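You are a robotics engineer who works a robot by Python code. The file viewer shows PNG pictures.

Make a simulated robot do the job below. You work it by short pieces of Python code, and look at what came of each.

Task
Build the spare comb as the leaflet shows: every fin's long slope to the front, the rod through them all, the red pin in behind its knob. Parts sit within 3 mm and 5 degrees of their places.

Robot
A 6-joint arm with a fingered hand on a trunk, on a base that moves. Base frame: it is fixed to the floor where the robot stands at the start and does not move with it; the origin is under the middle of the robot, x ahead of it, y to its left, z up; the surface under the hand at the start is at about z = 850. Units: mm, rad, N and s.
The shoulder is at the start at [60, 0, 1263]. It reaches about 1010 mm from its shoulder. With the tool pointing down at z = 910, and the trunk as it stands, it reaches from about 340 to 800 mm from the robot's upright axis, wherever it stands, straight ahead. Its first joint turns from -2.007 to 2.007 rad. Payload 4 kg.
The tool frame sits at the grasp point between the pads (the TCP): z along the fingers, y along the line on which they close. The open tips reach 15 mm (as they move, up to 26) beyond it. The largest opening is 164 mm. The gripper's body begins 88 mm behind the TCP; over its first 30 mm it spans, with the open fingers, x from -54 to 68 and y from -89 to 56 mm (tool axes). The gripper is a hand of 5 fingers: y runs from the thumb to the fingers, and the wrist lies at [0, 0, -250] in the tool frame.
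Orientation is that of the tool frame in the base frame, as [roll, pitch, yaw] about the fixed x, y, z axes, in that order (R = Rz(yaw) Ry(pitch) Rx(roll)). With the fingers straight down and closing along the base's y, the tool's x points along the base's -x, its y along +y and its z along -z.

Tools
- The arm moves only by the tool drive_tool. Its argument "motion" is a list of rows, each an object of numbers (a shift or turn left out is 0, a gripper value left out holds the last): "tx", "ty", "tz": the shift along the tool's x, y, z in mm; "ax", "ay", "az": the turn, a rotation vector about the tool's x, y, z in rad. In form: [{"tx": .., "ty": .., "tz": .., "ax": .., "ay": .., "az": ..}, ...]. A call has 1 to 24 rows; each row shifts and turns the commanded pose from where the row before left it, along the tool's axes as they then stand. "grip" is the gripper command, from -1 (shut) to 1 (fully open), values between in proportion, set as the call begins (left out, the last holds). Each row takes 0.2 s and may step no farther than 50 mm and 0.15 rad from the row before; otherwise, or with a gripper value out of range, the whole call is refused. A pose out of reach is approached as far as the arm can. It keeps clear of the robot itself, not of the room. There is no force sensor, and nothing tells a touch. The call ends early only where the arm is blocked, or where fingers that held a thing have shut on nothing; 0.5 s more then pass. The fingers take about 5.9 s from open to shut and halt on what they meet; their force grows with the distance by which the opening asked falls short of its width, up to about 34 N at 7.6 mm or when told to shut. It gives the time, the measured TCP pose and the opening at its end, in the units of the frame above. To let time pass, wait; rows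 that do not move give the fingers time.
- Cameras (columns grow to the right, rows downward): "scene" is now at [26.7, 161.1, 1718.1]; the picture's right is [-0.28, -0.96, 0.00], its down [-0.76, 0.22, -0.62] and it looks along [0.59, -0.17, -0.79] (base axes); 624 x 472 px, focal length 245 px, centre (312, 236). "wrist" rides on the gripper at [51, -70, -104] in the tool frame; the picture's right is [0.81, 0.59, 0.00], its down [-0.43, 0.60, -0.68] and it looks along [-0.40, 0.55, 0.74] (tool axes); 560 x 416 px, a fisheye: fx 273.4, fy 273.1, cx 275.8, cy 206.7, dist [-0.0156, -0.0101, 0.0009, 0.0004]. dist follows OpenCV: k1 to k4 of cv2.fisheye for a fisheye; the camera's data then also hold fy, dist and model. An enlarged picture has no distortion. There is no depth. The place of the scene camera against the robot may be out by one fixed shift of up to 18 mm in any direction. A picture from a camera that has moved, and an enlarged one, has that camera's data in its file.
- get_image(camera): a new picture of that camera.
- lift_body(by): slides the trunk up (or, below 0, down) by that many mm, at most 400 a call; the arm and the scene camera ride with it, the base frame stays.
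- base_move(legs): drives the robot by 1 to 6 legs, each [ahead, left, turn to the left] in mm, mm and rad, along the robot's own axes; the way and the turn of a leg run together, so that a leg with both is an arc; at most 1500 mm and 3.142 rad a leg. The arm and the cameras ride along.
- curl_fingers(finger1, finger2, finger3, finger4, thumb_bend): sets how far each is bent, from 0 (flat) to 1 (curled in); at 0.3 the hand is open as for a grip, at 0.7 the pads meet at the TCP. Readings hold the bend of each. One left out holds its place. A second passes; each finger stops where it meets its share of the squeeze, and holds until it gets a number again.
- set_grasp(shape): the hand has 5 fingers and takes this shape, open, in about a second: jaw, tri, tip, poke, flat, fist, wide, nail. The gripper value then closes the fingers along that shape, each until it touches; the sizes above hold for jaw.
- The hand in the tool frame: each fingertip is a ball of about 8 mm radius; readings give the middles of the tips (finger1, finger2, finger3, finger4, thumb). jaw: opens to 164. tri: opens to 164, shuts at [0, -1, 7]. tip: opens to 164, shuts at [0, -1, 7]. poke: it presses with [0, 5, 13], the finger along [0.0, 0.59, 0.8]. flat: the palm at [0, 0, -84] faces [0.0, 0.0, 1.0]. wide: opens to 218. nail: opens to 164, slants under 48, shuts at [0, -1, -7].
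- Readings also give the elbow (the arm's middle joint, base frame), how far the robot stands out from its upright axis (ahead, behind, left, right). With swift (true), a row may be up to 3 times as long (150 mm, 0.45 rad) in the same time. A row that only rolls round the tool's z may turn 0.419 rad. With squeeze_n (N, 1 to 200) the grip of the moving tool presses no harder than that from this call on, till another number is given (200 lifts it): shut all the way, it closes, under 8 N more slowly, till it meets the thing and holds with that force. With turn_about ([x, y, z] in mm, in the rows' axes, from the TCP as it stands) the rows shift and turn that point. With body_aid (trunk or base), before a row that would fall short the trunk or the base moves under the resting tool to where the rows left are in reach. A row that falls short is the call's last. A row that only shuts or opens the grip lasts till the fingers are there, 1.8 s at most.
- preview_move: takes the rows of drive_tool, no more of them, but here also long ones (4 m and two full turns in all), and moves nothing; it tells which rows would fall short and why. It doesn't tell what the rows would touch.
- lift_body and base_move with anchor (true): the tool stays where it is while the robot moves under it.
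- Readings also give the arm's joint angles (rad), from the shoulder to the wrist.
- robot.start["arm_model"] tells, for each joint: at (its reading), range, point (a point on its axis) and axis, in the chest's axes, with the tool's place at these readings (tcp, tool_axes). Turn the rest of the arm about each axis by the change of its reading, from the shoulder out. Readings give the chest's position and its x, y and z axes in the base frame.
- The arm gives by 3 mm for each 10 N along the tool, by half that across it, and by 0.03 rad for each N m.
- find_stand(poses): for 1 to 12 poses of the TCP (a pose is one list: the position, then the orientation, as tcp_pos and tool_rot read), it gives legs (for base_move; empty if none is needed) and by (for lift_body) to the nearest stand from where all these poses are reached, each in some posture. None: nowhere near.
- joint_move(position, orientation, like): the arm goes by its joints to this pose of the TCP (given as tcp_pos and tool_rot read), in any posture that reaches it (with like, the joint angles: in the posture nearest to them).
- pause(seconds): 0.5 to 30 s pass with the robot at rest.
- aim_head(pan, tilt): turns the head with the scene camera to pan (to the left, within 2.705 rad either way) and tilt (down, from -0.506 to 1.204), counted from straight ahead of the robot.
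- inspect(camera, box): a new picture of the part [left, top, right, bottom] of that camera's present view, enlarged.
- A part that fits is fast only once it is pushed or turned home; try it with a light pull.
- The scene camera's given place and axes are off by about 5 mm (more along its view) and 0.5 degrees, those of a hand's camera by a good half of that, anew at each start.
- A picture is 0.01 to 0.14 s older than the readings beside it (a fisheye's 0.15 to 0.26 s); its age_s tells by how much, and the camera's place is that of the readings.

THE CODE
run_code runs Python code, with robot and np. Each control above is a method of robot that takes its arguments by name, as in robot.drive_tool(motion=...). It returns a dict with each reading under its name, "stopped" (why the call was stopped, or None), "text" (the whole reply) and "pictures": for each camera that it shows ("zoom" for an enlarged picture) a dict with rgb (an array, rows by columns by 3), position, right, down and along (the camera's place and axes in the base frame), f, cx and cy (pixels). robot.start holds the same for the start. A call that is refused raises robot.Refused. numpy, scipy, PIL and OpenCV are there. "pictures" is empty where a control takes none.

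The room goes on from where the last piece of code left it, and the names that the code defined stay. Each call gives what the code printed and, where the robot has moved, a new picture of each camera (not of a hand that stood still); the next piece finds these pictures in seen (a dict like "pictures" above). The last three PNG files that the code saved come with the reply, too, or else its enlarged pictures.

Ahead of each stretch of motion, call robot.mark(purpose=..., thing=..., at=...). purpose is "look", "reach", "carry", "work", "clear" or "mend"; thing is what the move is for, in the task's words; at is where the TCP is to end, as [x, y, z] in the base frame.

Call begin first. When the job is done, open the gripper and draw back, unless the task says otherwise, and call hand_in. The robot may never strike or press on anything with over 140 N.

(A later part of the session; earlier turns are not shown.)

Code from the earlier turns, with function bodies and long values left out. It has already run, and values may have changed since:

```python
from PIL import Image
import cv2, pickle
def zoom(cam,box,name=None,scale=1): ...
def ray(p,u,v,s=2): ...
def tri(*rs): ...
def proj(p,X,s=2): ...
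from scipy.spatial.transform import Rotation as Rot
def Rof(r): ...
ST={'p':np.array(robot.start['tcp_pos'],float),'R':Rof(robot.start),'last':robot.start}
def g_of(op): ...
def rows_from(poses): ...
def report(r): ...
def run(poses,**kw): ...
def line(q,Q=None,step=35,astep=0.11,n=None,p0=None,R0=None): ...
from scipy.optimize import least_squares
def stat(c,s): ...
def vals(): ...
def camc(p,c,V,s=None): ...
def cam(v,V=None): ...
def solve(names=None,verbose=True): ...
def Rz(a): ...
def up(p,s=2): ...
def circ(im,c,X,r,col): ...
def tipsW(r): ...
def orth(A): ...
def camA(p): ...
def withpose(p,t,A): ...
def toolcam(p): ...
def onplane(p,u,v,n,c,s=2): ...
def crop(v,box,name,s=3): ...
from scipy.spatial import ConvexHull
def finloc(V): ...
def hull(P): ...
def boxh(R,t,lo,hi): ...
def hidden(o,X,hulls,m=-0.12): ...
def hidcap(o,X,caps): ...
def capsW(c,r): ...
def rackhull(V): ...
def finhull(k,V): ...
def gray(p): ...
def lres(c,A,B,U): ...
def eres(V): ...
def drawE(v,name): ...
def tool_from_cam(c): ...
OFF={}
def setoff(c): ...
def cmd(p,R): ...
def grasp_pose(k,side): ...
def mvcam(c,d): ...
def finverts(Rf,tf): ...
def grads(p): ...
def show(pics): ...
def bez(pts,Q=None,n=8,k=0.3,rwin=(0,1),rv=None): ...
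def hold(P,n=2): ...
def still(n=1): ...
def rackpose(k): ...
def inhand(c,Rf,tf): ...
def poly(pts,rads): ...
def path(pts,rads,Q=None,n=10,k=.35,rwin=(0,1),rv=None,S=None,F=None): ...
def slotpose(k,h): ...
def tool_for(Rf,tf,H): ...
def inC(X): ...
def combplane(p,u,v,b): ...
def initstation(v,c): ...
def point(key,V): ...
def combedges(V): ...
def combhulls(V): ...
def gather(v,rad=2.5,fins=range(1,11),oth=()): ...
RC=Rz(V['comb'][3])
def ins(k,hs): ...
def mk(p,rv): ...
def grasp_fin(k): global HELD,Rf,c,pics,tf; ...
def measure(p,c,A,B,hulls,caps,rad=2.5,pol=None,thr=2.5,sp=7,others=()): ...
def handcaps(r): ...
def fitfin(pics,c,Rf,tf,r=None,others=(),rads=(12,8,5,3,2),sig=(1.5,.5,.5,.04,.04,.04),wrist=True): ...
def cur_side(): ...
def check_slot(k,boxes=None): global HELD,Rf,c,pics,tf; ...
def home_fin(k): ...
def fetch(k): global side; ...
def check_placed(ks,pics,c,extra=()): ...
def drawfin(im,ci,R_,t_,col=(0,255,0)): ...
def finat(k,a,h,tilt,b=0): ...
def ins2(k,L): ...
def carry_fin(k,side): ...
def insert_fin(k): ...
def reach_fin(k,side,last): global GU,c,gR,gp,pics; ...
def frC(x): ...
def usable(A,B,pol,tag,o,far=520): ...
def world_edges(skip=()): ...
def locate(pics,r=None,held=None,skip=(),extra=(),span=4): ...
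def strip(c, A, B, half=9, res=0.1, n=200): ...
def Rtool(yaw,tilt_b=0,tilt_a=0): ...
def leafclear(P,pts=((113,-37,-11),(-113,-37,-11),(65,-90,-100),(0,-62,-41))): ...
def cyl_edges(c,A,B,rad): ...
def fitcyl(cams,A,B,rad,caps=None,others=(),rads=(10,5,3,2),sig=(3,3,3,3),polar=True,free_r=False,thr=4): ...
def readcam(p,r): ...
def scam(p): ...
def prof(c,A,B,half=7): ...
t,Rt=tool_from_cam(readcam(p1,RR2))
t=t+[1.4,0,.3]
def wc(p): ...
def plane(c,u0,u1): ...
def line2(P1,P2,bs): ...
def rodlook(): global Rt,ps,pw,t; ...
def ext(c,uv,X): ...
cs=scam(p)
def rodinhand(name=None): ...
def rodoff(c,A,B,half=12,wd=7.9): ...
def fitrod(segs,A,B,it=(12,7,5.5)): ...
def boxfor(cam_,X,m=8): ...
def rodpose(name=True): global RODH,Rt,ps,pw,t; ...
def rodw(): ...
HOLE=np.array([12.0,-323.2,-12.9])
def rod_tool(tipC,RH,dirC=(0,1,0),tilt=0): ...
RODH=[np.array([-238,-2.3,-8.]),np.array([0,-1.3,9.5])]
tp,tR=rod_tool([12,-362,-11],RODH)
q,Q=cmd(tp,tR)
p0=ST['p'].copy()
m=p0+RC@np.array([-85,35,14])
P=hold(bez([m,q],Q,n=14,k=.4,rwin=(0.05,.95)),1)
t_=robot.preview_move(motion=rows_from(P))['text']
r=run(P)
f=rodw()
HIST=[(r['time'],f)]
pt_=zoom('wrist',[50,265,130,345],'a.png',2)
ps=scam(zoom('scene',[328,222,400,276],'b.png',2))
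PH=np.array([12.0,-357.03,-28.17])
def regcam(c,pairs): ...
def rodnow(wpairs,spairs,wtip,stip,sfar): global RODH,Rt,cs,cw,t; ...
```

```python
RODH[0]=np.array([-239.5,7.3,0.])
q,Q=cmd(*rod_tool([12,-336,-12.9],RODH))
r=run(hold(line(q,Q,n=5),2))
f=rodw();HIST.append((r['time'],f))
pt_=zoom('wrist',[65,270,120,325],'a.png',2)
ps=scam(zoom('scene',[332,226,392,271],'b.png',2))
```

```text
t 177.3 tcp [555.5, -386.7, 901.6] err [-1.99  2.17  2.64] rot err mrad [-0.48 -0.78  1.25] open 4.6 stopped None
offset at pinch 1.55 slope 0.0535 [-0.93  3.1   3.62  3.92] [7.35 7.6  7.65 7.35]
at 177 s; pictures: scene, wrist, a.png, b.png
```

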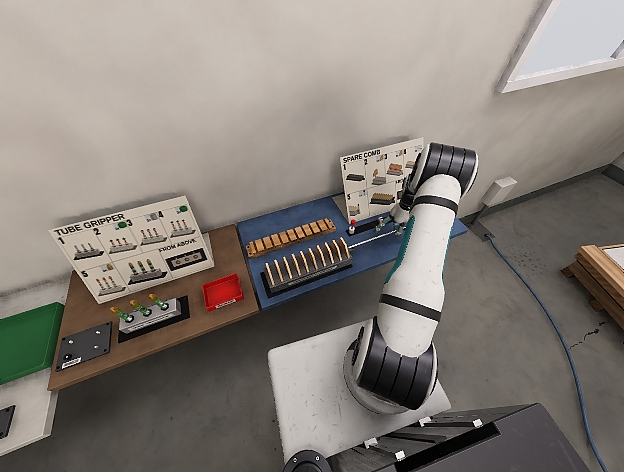

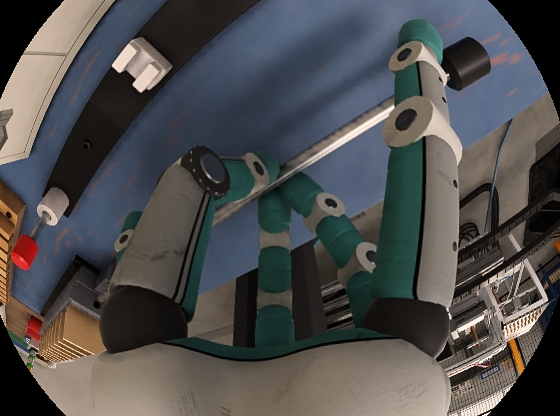

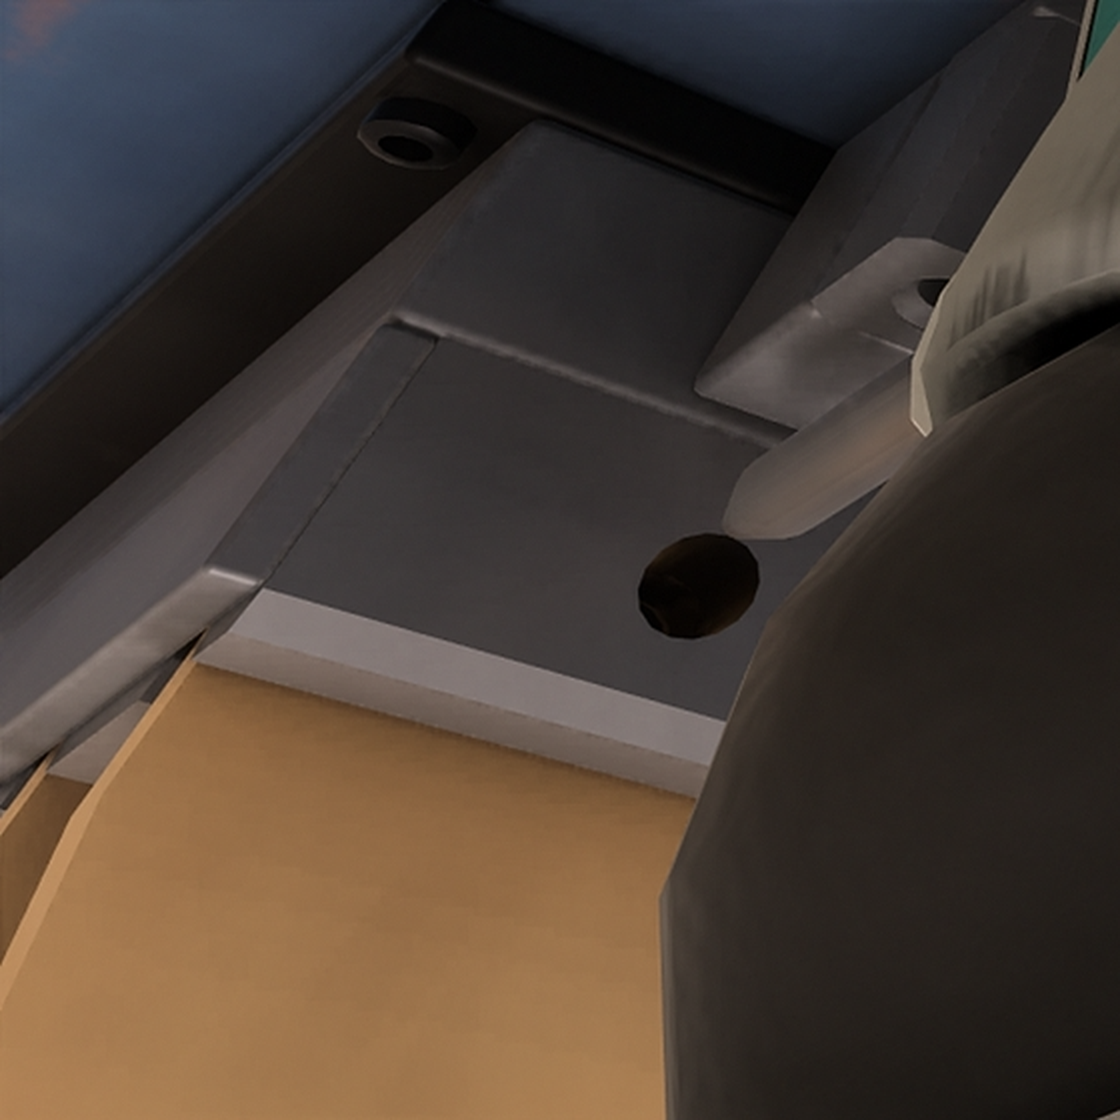

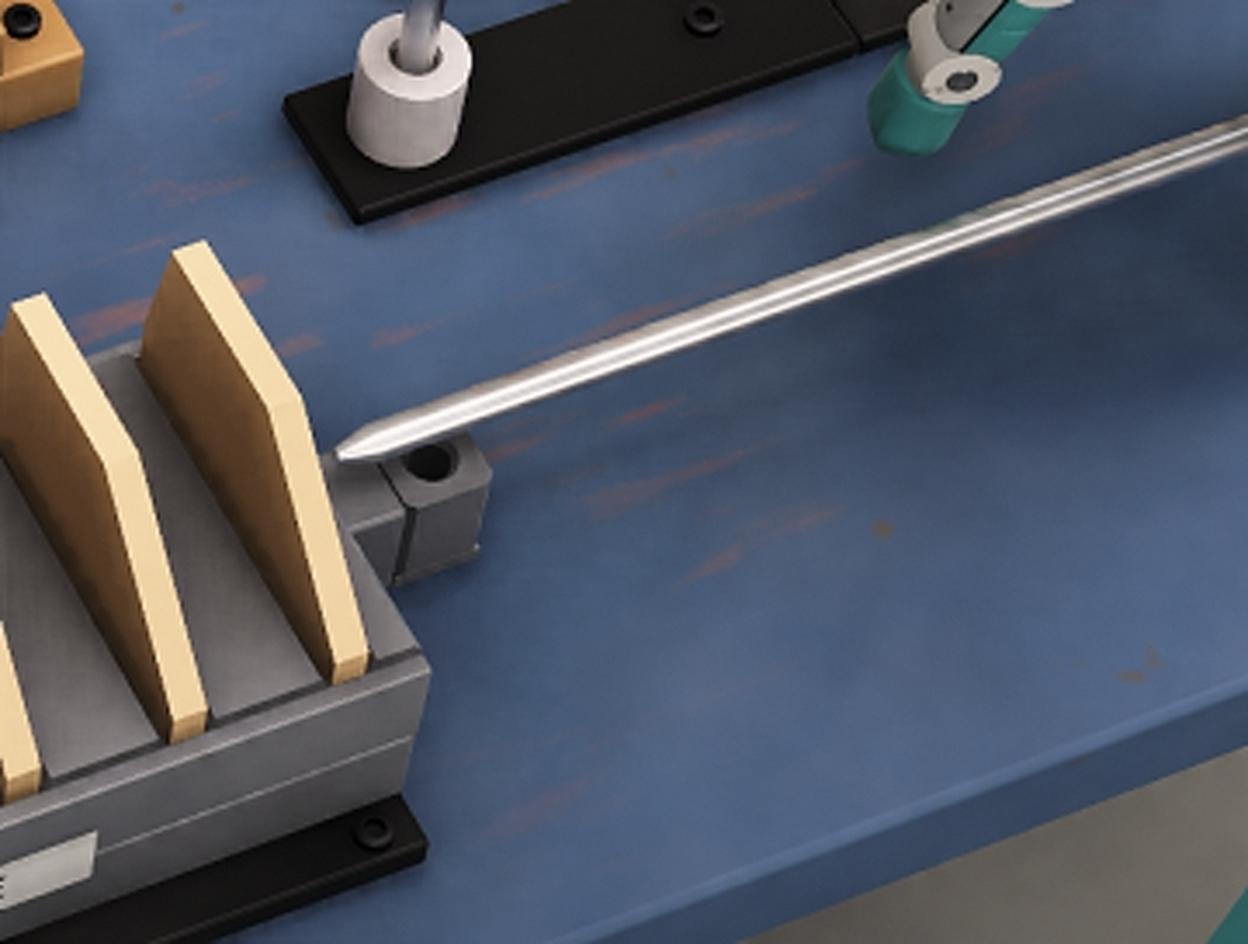

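```python
rodnow([(HOLE,(699,586))],[(PH,(429,461))],(744,518),(339,455),(1200,150))
print([combplane(cw,u,v,-323.2) for u,v in [(638,595),(760,577),(712,533),(687,638)]])
```

```text
reg [ 0.75 -0.   -0.65] [-1.19 -0.95 -1.36] res [-0.06 -0.13]
reg [ 0.05 -0.05  0.05] [-0.34 -0.45 -0.04] res [ 0.01 -0.03]
tool seen [ 558.11 -387.41  901.29] off [0.62 1.46 2.32] rot off mrad [-2.62 -0.88  0.06]
tip [  13.53 -335.13  -15.07] [-0.7 -0.3 -0.3] in tool [-238.81    7.17    1.03]
line [array([  13.36, -335.13,  -16.27]), array([  11.92, -574.23,  -13.19])] pinch from hand [  12.12 -574.23  -12.84] in tool [-0.01 -1.1   9.94]
[array([  16.09, -323.2 ,  -10.68]), array([   7.76, -323.2 ,  -15.17]), array([  13.36, -323.2 ,  -17.47]), array([  10.62, -323.2 ,   -8.51])]
at 177 s; pictures: none, as the robot has not moved
```

```python
q,Q=cmd(*rod_tool([12,-326.5,-12.9],RODH,dirC=(.002,1,-.006)))
r=run(hold(line(q,Q,n=3),2))
f=rodw();HIST.append((r['time'],f))
pt_=zoom('wrist',[65,270,120,325],'a.png',2)
ps=scam(zoom('scene',[332,226,392,271],'b.png',2))
def sceneoff(bs):
    cs=regcam(ps,[(PH,(429,461))])
    print([round(rodoff(cs,frC([12,b,-12.9]),frC([12,b-15,-12.9]),8)[2][1],2) for b in bs])
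sceneoff([-375,-410,-445,-480,-515])
```

```text
t 178.8 tcp [554.8, -379.6, 902.0] err [-1.25  0.84  1.49] rot err mrad [-0.91 -3.49 -2.24] open 0.0 stopped stopped in row 5: the held thing left the tool; the commanded pose is now the measured one
time: 178.8
tcp_pos: [554.8, -379.6, 902.0]
tool_rot: [-3.138, -0.036, -1.501]
opening: 0.0
shape: tri
bend: [0.0, 0.66, 0.68, 0.0, 0.7]
fingertips: [[112.4, -37.0, -10.3], [6.2, 4.5, 10.2], [-7.8, 5.7, 9.1], [-112.8, -37.1, -10.8], [0.6, -6.2, 7.3]]
joint angles: [0.646, 0.979, 0.0, 1.422, -0.037, 0.714, 2.456]
elbow: [311.9, -188.6, 1426.6]
joints allow a turn about the tool's z of: [0.524, -5.411]
trunk travel left (down, up): [-791.0, 199.0]
robot x, y, heading: [-2.7, 2.2, -0.001]
stands out: [654.0, 308.0, 308.0, 503.0]
chest position: [2.4, -1.4, 1262.0]
chest axes: [[1.0, 0.0, -0.0017], [0.0, 1.0, 0.0007], [0.0017, -0.0007, 1.0]]
head pan, tilt: [-0.286, 0.906]
stopped in row 5: the held thing left the tool; the commanded pose is now the measured one
offset at pinch 0.18 slope 0.026 [-1.23  1.25  2.12  0.27] [7.35 7.4  7.35 7.55]
reg [ 0.06 -0.06  0.06] [-0.41 -0.48 -0.07] res [ 0.01 -0.03]
[np.float64(-4.18), np.float64(1.0), np.float64(-0.18), np.float64(-2.48), np.float64(-3.5)]
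at 179 s; pictures: scene, wrist, a.png, b.png
```

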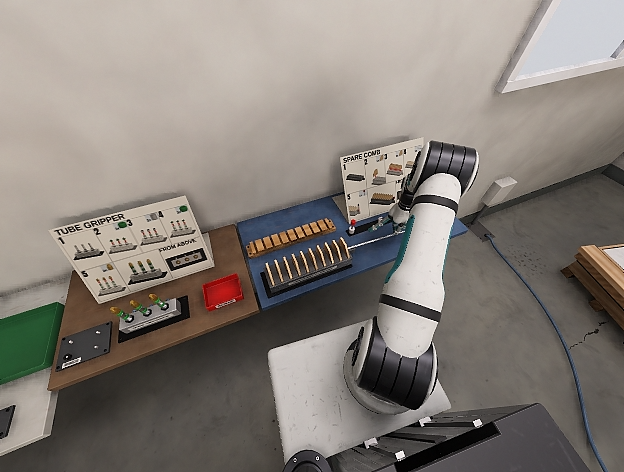

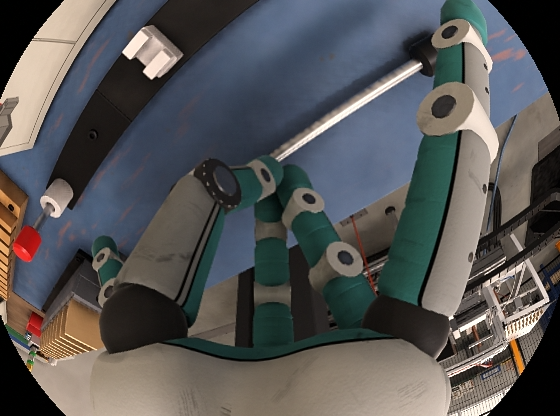

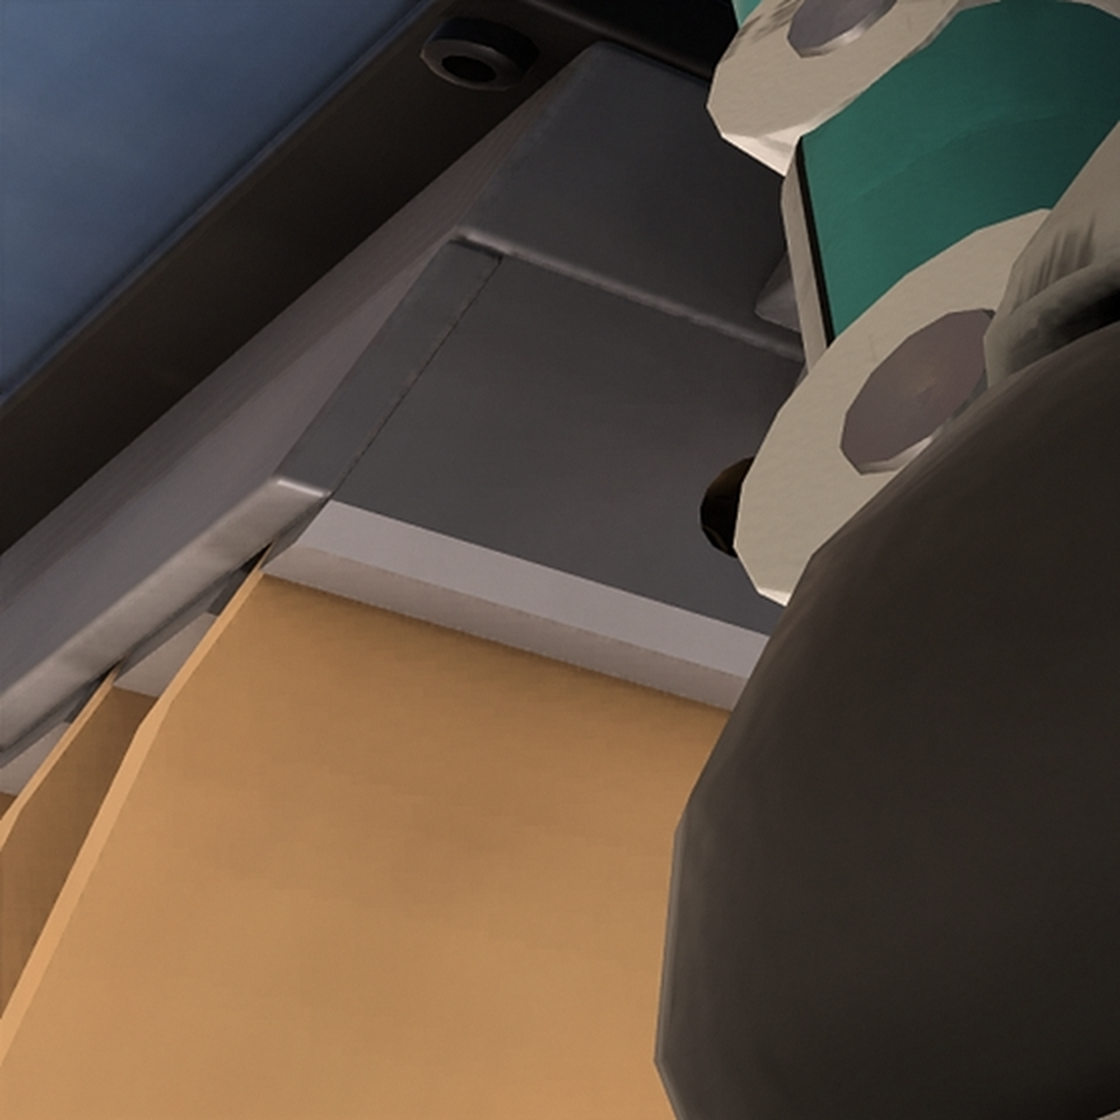

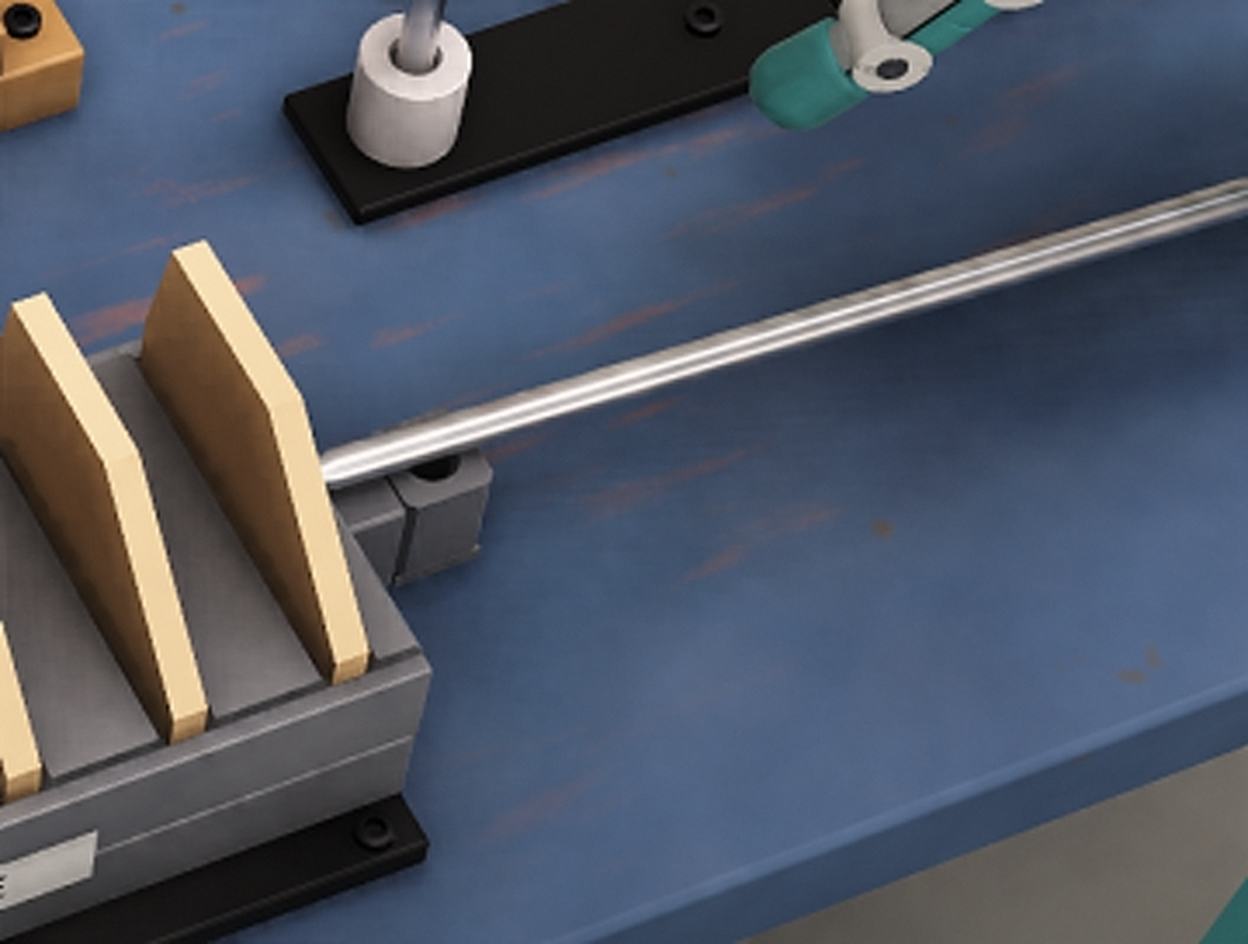

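```python
r=ST['last'];ST['p']=np.array(r['tcp_pos'],float);ST['R']=Rof(r)
ps=scam(zoom('scene',[335,215,415,275],'b.png',2))
pw=zoom('wrist',[255,10,455,190],'a.png',2)
p=zoom('scene',[338,238,362,256],'c.png',2);ps2=scam(p)
```

```text
at 179 s; pictures: b.png, a.png, c.png
```

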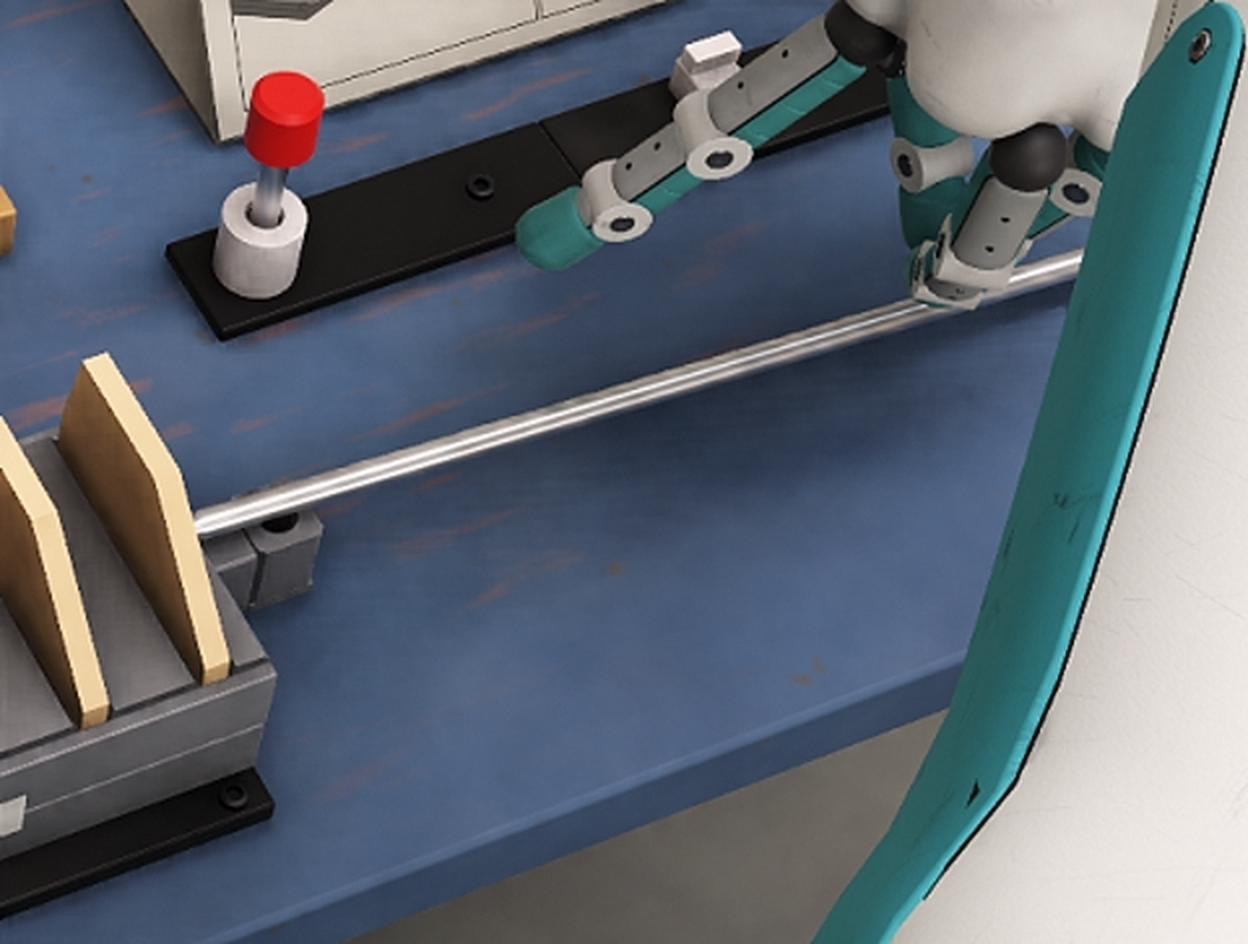

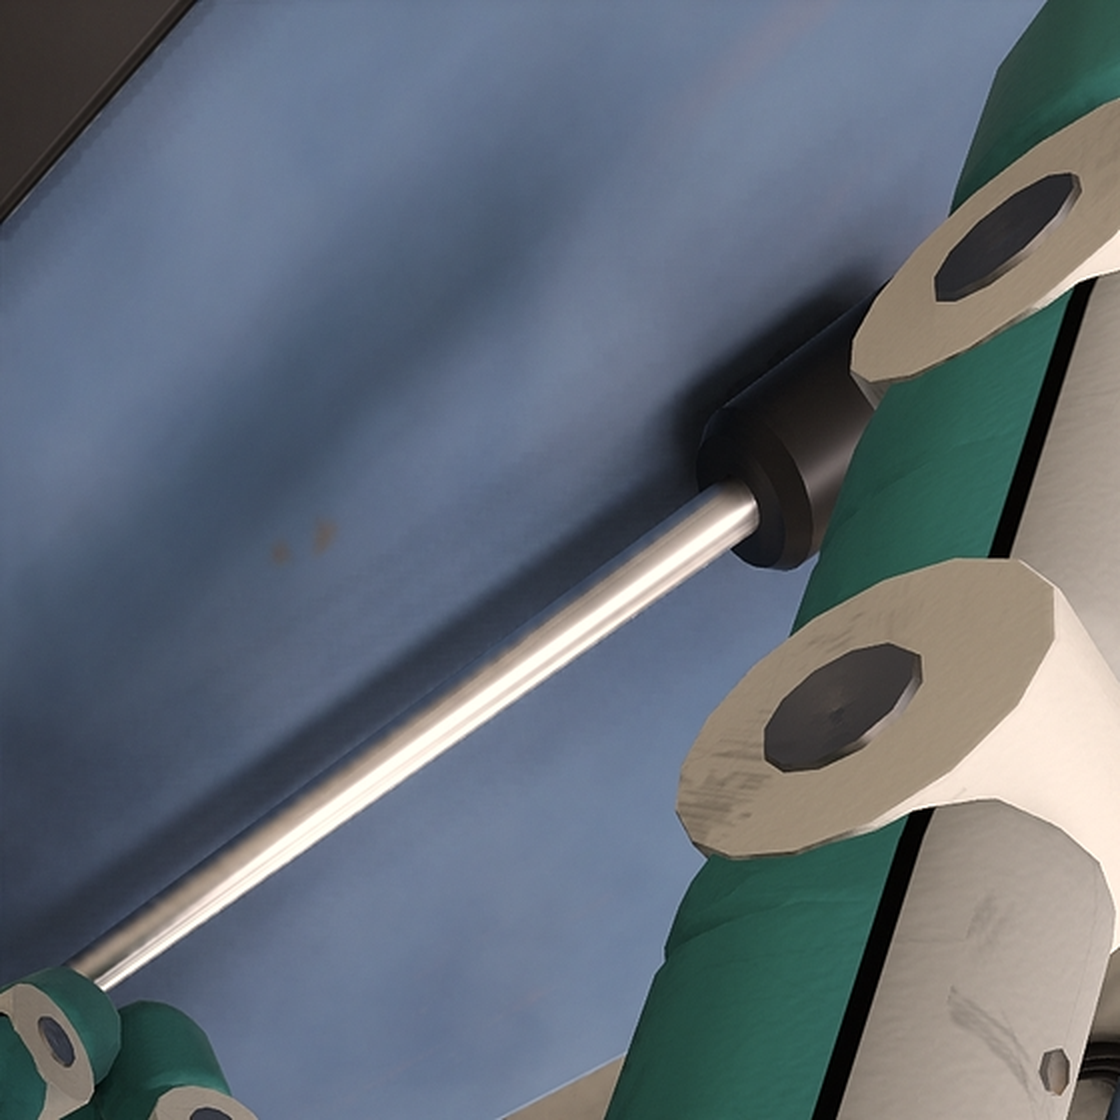

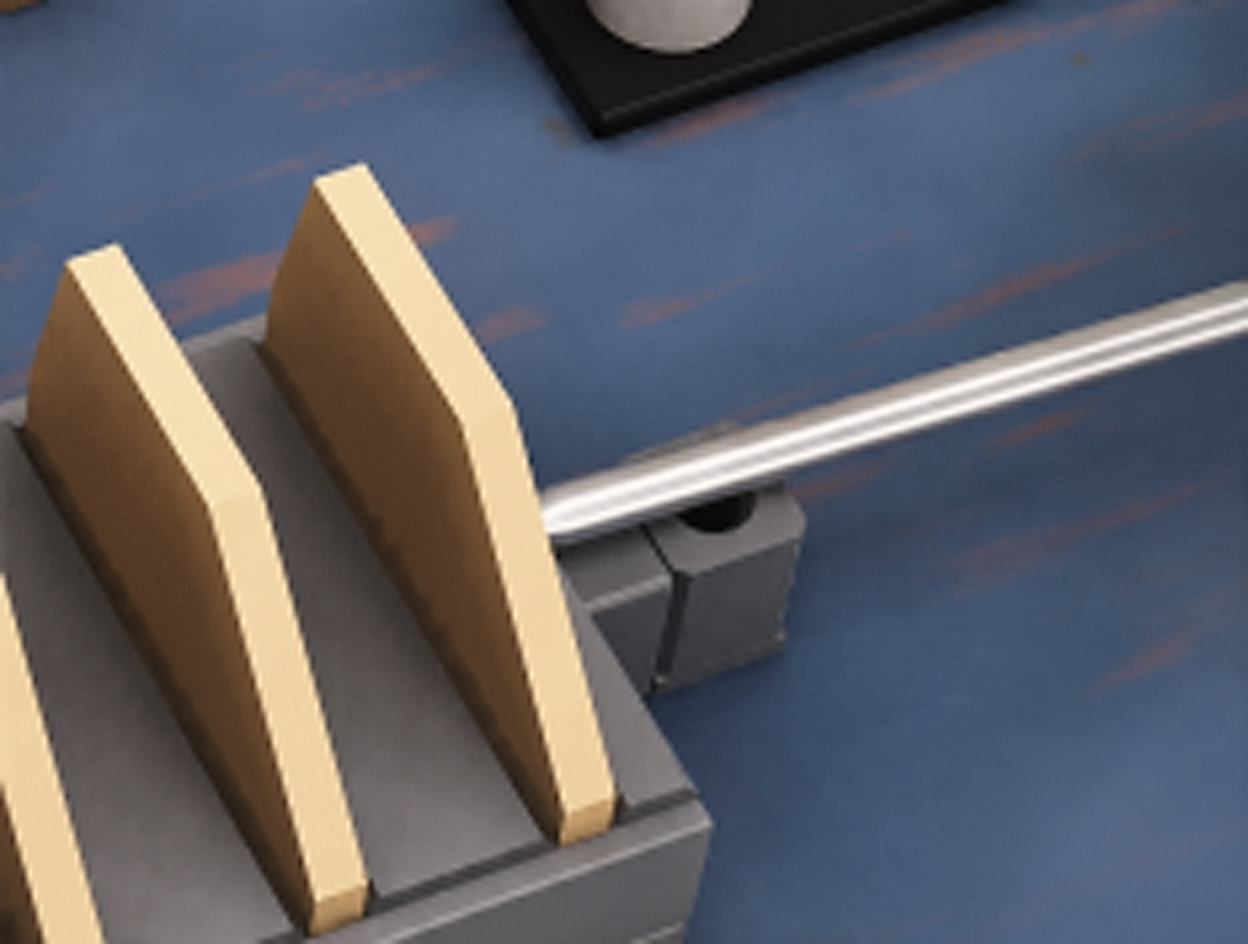

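```python
t,Rt=tool_from_cam(readcam(pw,r));t=t+[1.8,-.3,.2];cw=wc(pw)
P1=plane(cw,(89,978),(738,507));P2=plane(ps,(230,516),(1060,268))
Y=line2(P1,P2,[-327,-367,-565,-686]);print(Y)
J=inC(onplane(cw,738,507,*P2));print('knob face',J)
dr=(Y[0]-Y[3]);dr/=np.linalg.norm(dr);KN=J-dr*12.5;print('knob',KN,dr)
OFF.update(mk([1.8,-.3,.2],[0,0,0]))
yawr=np.degrees(np.arctan2(-dr[0],dr[1]))
gR=Rtool(72+yawr);gp=frC(KN+dr*1.2)-gR@np.array([0,0,8.])
q,Q=cmd(gp+[0,0,30],gR)
robot.mark(purpose='mend',thing='rod',at=gp.tolist())
r=run(line(ST['p']+RC@np.array([0,-12,20]),n=3))
r=robot.set_grasp(shape='jaw')
P=bez([q+[0,0,24]],Q,n=20)
t_=robot.preview_move(motion=rows_from(P+[cmd(gp,gR)]))['text'];print(t_);assert t_.startswith('every')
r=run(hold(P,3),grip=g_of(40),squeeze_n=22);print(r['text'])
pw=zoom('wrist',[170,60,400,290],'a.png',2);ps=scam(zoom('scene',[340,200,425,265],'b.png',2))
```

```text
[array([  13.9 , -327.  ,  -21.86]), array([  13.3 , -367.  ,  -24.48]), array([  10.34, -565.  ,  -37.48]), array([   8.53, -686.  ,  -45.43])]
knob face [   8.74 -672.08  -44.51]
knob [   8.56 -684.55  -45.33] [0.01 1.   0.07]
t 180.1 tcp [555.5, -391.9, 923.8] err [-0.62 -0.37  1.8 ] rot err mrad [0. 0. 0.] open 0.0 stopped None
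every row is in reach
fingertips at the last pose, as now bent (base frame): [[575.0, -587.0, 861.0], [491.0, -529.0, 856.0], [509.0, -430.0, 861.0], [613.0, -419.0, 862.0], [653.0, -516.0, 861.0]]
t 185.9 tcp [567.0, -497.3, 922.2] err [ 0.92 -1.    1.11] rot err mrad [0.13 0.58 2.96] open 41.1 stopped None
time: 185.9
tcp_pos: [567.0, -497.3, 922.2]
tool_rot: [3.141, 0.0, -1.787]
opening: 41.1
shape: jaw
bend: [0.61, 0.6, 0.61, 0.6, 0.6]
fingertips: [[26.2, -7.1, 5.6], [17.2, 23.0, 5.5], [-16.3, 21.7, 5.9], [-26.2, -7.7, 5.1], [0.7, -27.9, 5.1]]
joint angles: [0.777, 1.204, 0.0, 0.918, 0.002, 1.021, 2.581]
elbow: [303.7, -245.2, 1351.3]
joints allow a turn about the tool's z of: [0.349, -5.585]
trunk travel left (down, up): [-791.0, 199.0]
robot x, y, heading: [-2.7, 2.2, -0.001]
stands out: [650.0, 308.0, 308.0, 587.0]
chest position: [2.4, -2.0, 1262.0]
chest axes: [[1.0, 0.0, -0.0017], [0.0, 1.0, 0.0012], [0.0017, -0.0012, 1.0]]
head pan, tilt: [-0.286, 0.906]
at 186 s; pictures: scene, wrist, a.png, b.png
```

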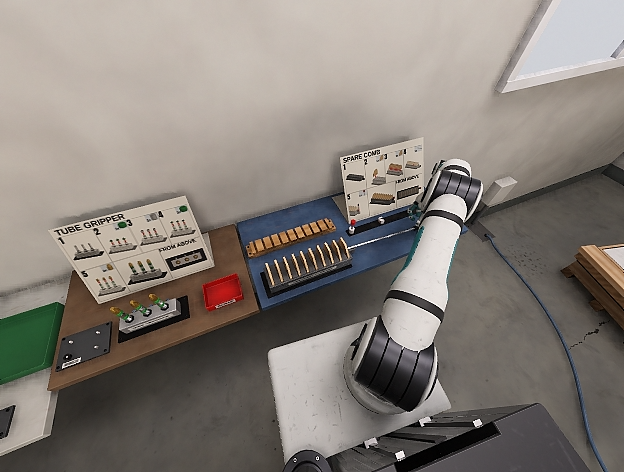

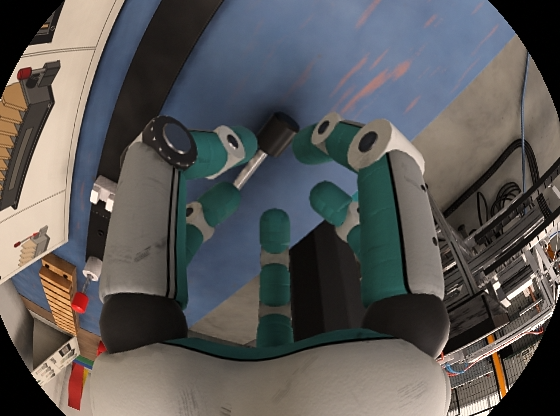

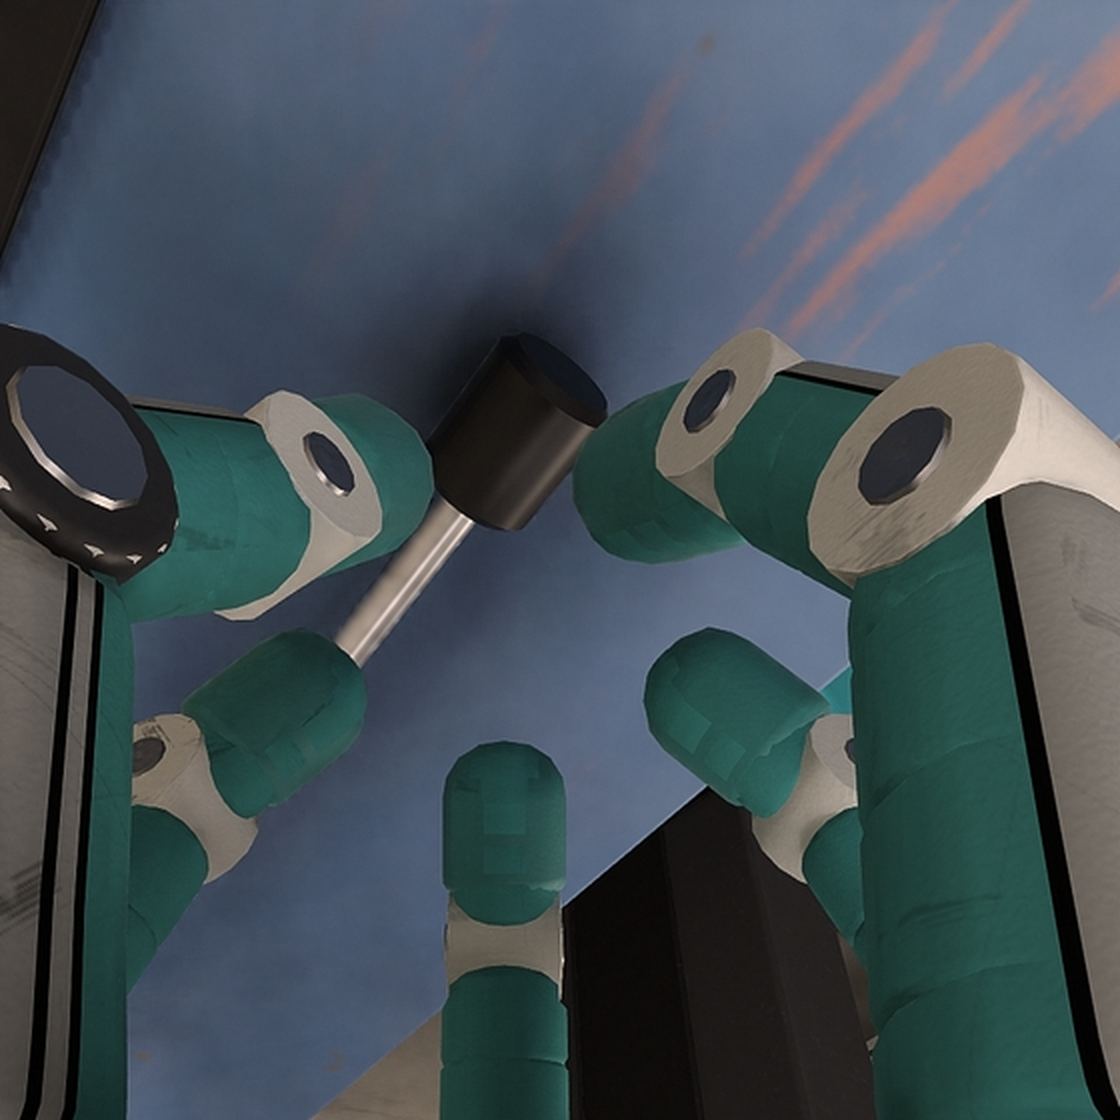

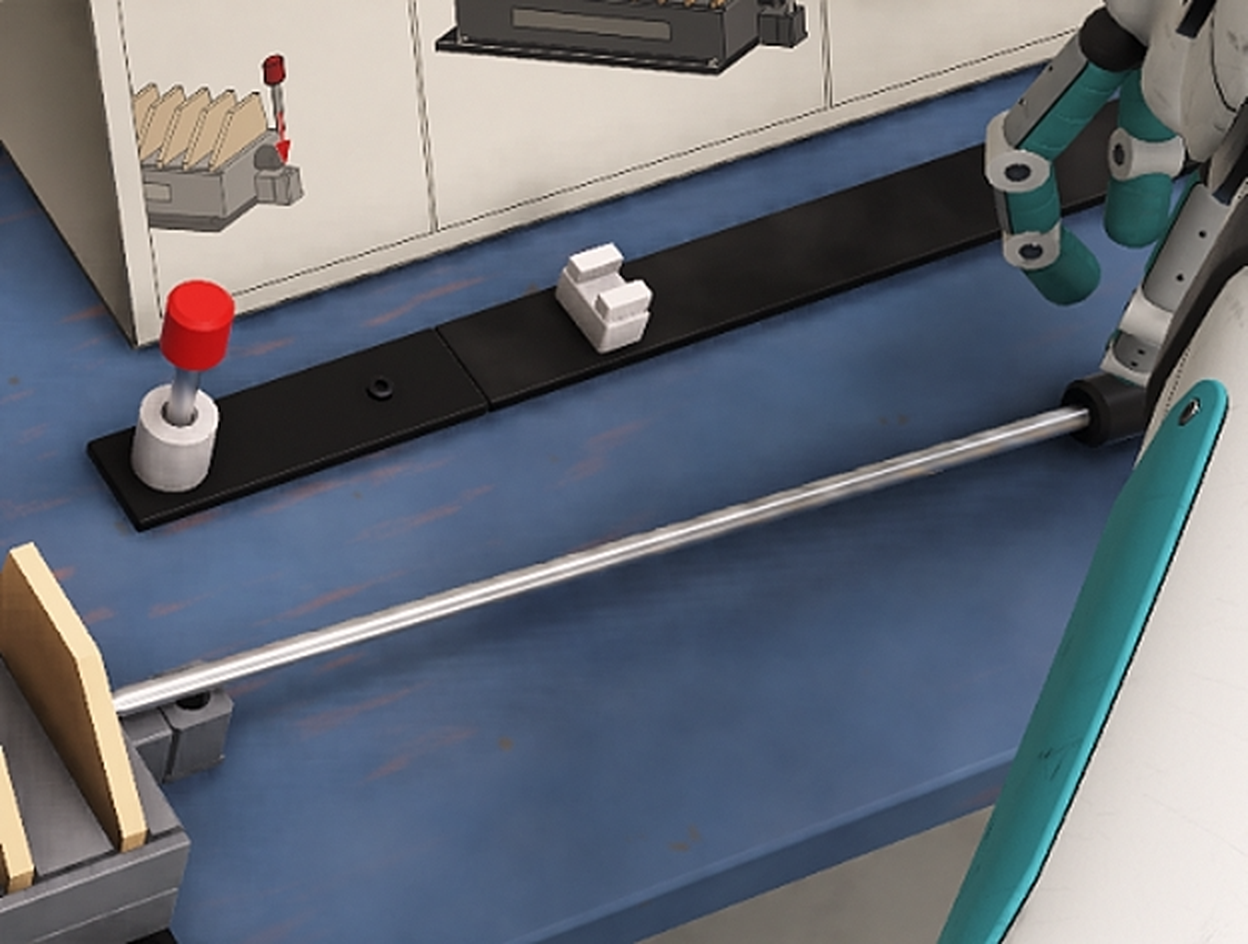

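```python
def rings(O,d,prof_,n=48):
    d=d/np.linalg.norm(d);e1=np.cross(d,[0.2,0.1,1.] if abs(d[2])<.7 else [1.,0,0]);e1/=np.linalg.norm(e1);e2=np.cross(d,e1);a=np.linspace(0,2*np.pi,n,endpoint=False)
    return [O+d*s+r_*(np.cos(a)[:,None]*e1+np.sin(a)[:,None]*e2) for s,r_ in prof_]
def silres(c,R_,U):
    E=ConvexHull(proj(c,np.concatenate(R_))).equations;return (np.array(U)@E[:,:2].T+E[:,2]).max(1)
def drawrings(im,c,R_,col=(0,255,0)):
    for x in R_: cv2.polylines(im,[np.round((proj(c,x)-.5)*16).astype(np.int32)],True,col,1,cv2.LINE_AA,4)
t,Rt=tool_from_cam(readcam(pw,r));t=t+[1.8,-.3,.2];cw=wc(pw)
Uw=[(503,337),(520,333),(550,342),(583,367),(603,394),(607,413),(560,476),(530,520),(507,530),(480,524),(440,490),(470,381),(440,421)]
P2=plane(ps,(150,694),(1060,421));dW=RC@dr
def kn(x): return rings(frC(x[:3]),dW,[(x[3]/2,x[4]-2),(x[3]/2-2,x[4]),(-x[3]/2+2,x[4]),(-x[3]/2,x[4]-2)])
s=least_squares(lambda x:np.r_[silres(cw,kn(x),Uw)/1.5,(P2[0]@frC(x[:3])-P2[1])/.3],np.r_[KN,25,11]);print(s.x,s.fun)
KN=s.x[:3];KL,KR=s.x[3:];print('in tool',Rt.T@(frC(KN)-t),'off',t-ST['p'])
im=up(pw);drawrings(im,cw,kn(s.x));Image.fromarray(im).crop((300,250,800,700)).save('a.png')
```

```text
[   8.88 -684.99  -45.53   26.45   10.68] [-0.52 -0.52  0.15  0.74 -0.35 -0.22 -1.74  1.31  0.93  0.41 -1.13  0.23  0.9  -0.  ]
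in tool [ 0.98  0.46 63.35] off [ 3.08 -1.13  1.27]
at 186 s; pictures: a.png
```

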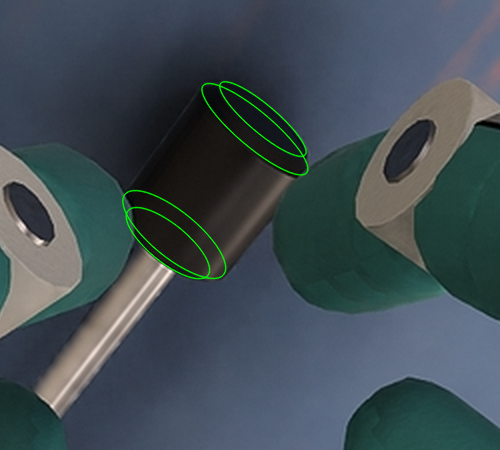

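```python
OFF['p']=t-ST['p']-[.4,-.3,0];OFF['R']=np.eye(3)
gp=frC(KN+dr*1.2);gp[2]=866.2
r=run(line(*cmd(gp,gR),n=6))
r=run(still(1),grip=-1,squeeze_n=20);print(r['fingertips'],r['bend'])
pw=zoom('wrist',[190,120,350,280],'a.png',2);ps=scam(zoom('scene',[340,200,425,265],'b.png',2))
```

```text
t 187.5 tcp [565.3, -497.3, 866.2] err [-0.28 -1.13  1.27] rot err mrad [2.51 2.1  2.97] open 40.9 stopped None
t 189.2 tcp [564.6, -496.8, 866.0] err [-0.98 -0.63  1.07] rot err mrad [0.13 0.58 2.96] open 21.4 stopped None
[[20.2, -6.2, 6.4], [9.3, 13.6, 5.8], [-12.7, 15.3, 5.0], [-17.7, -4.6, 6.2], [0.1, -16.3, 6.1]] [0.64, 0.66, 0.65, 0.65, 0.66]
at 189 s; pictures: scene, wrist, a.png, b.png
```

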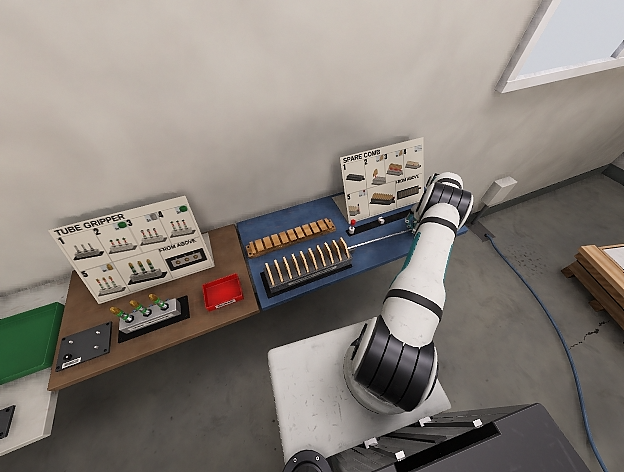

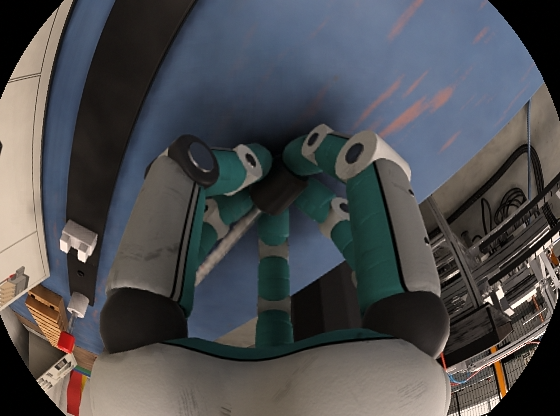

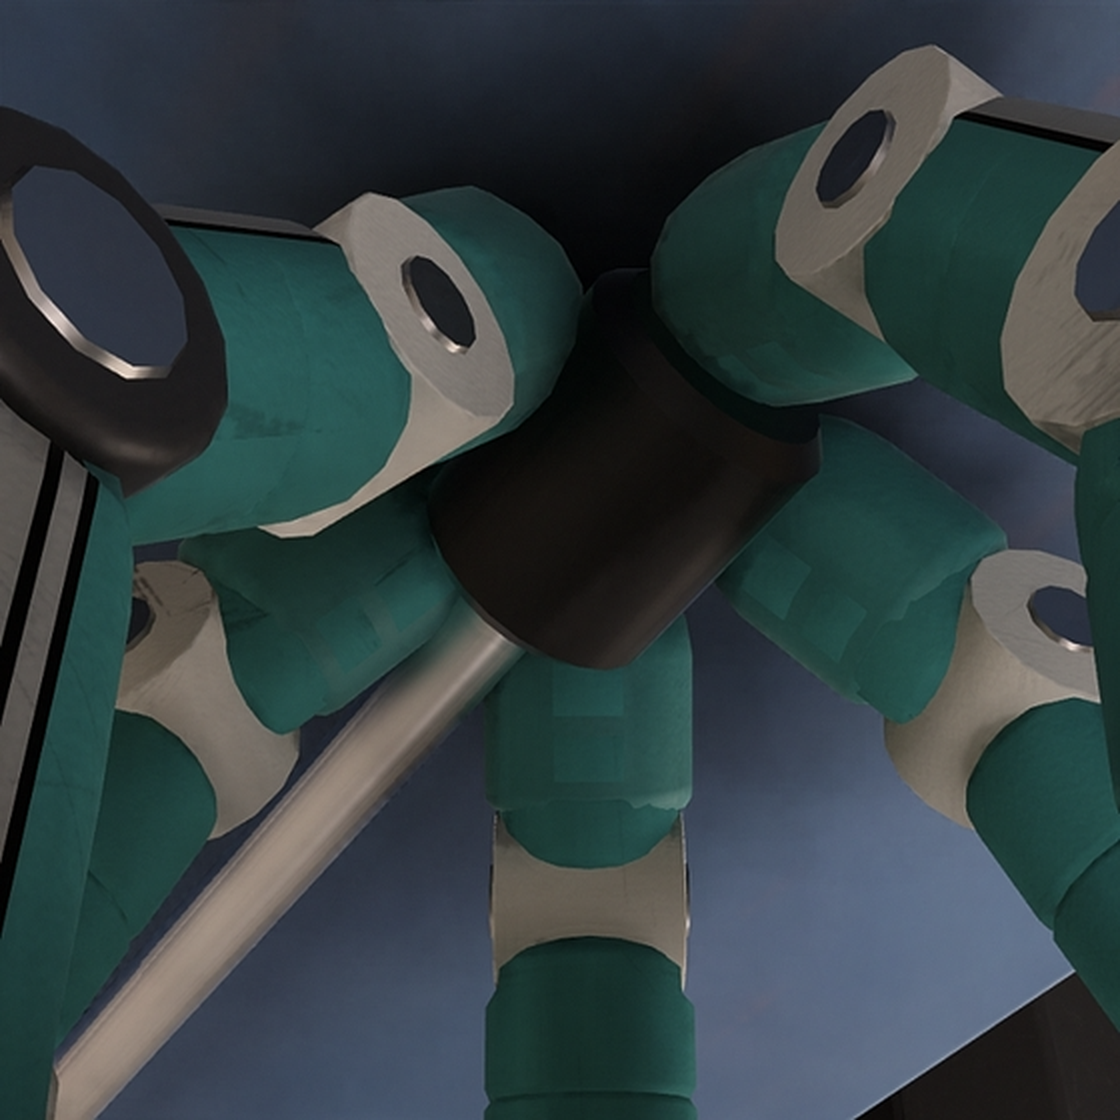

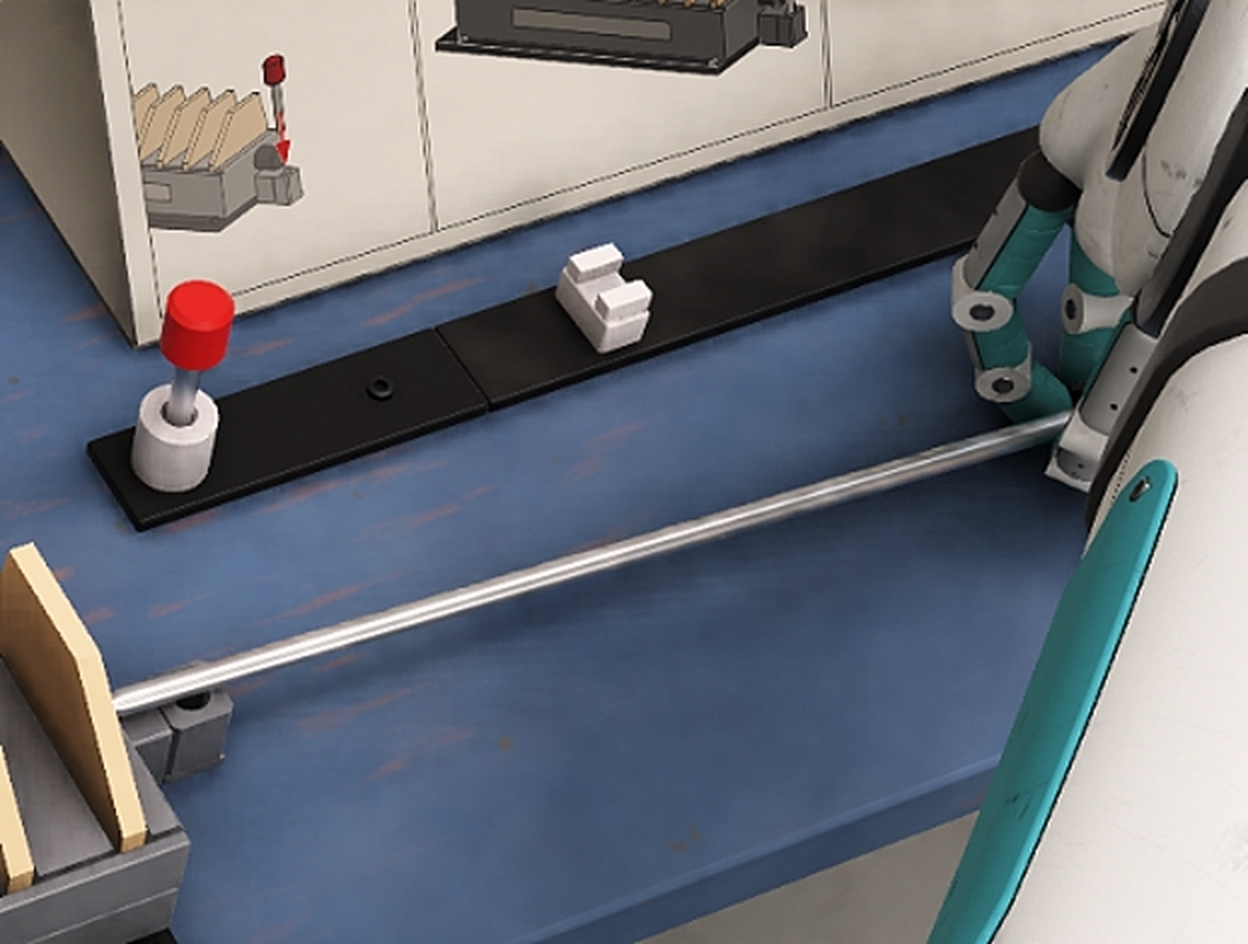

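```python
p=robot.get_image(camera='scene')['pictures']['scene'];Image.fromarray(up(p)).save('s.png')
p=robot.get_image(camera='wrist')['pictures']['wrist'];Image.fromarray(up(p)).save('w.png')
ps=zoom('scene',[320,205,440,295],'z.png',2)
```

```text
at 189 s; pictures: s.png, w.png, z.png
```

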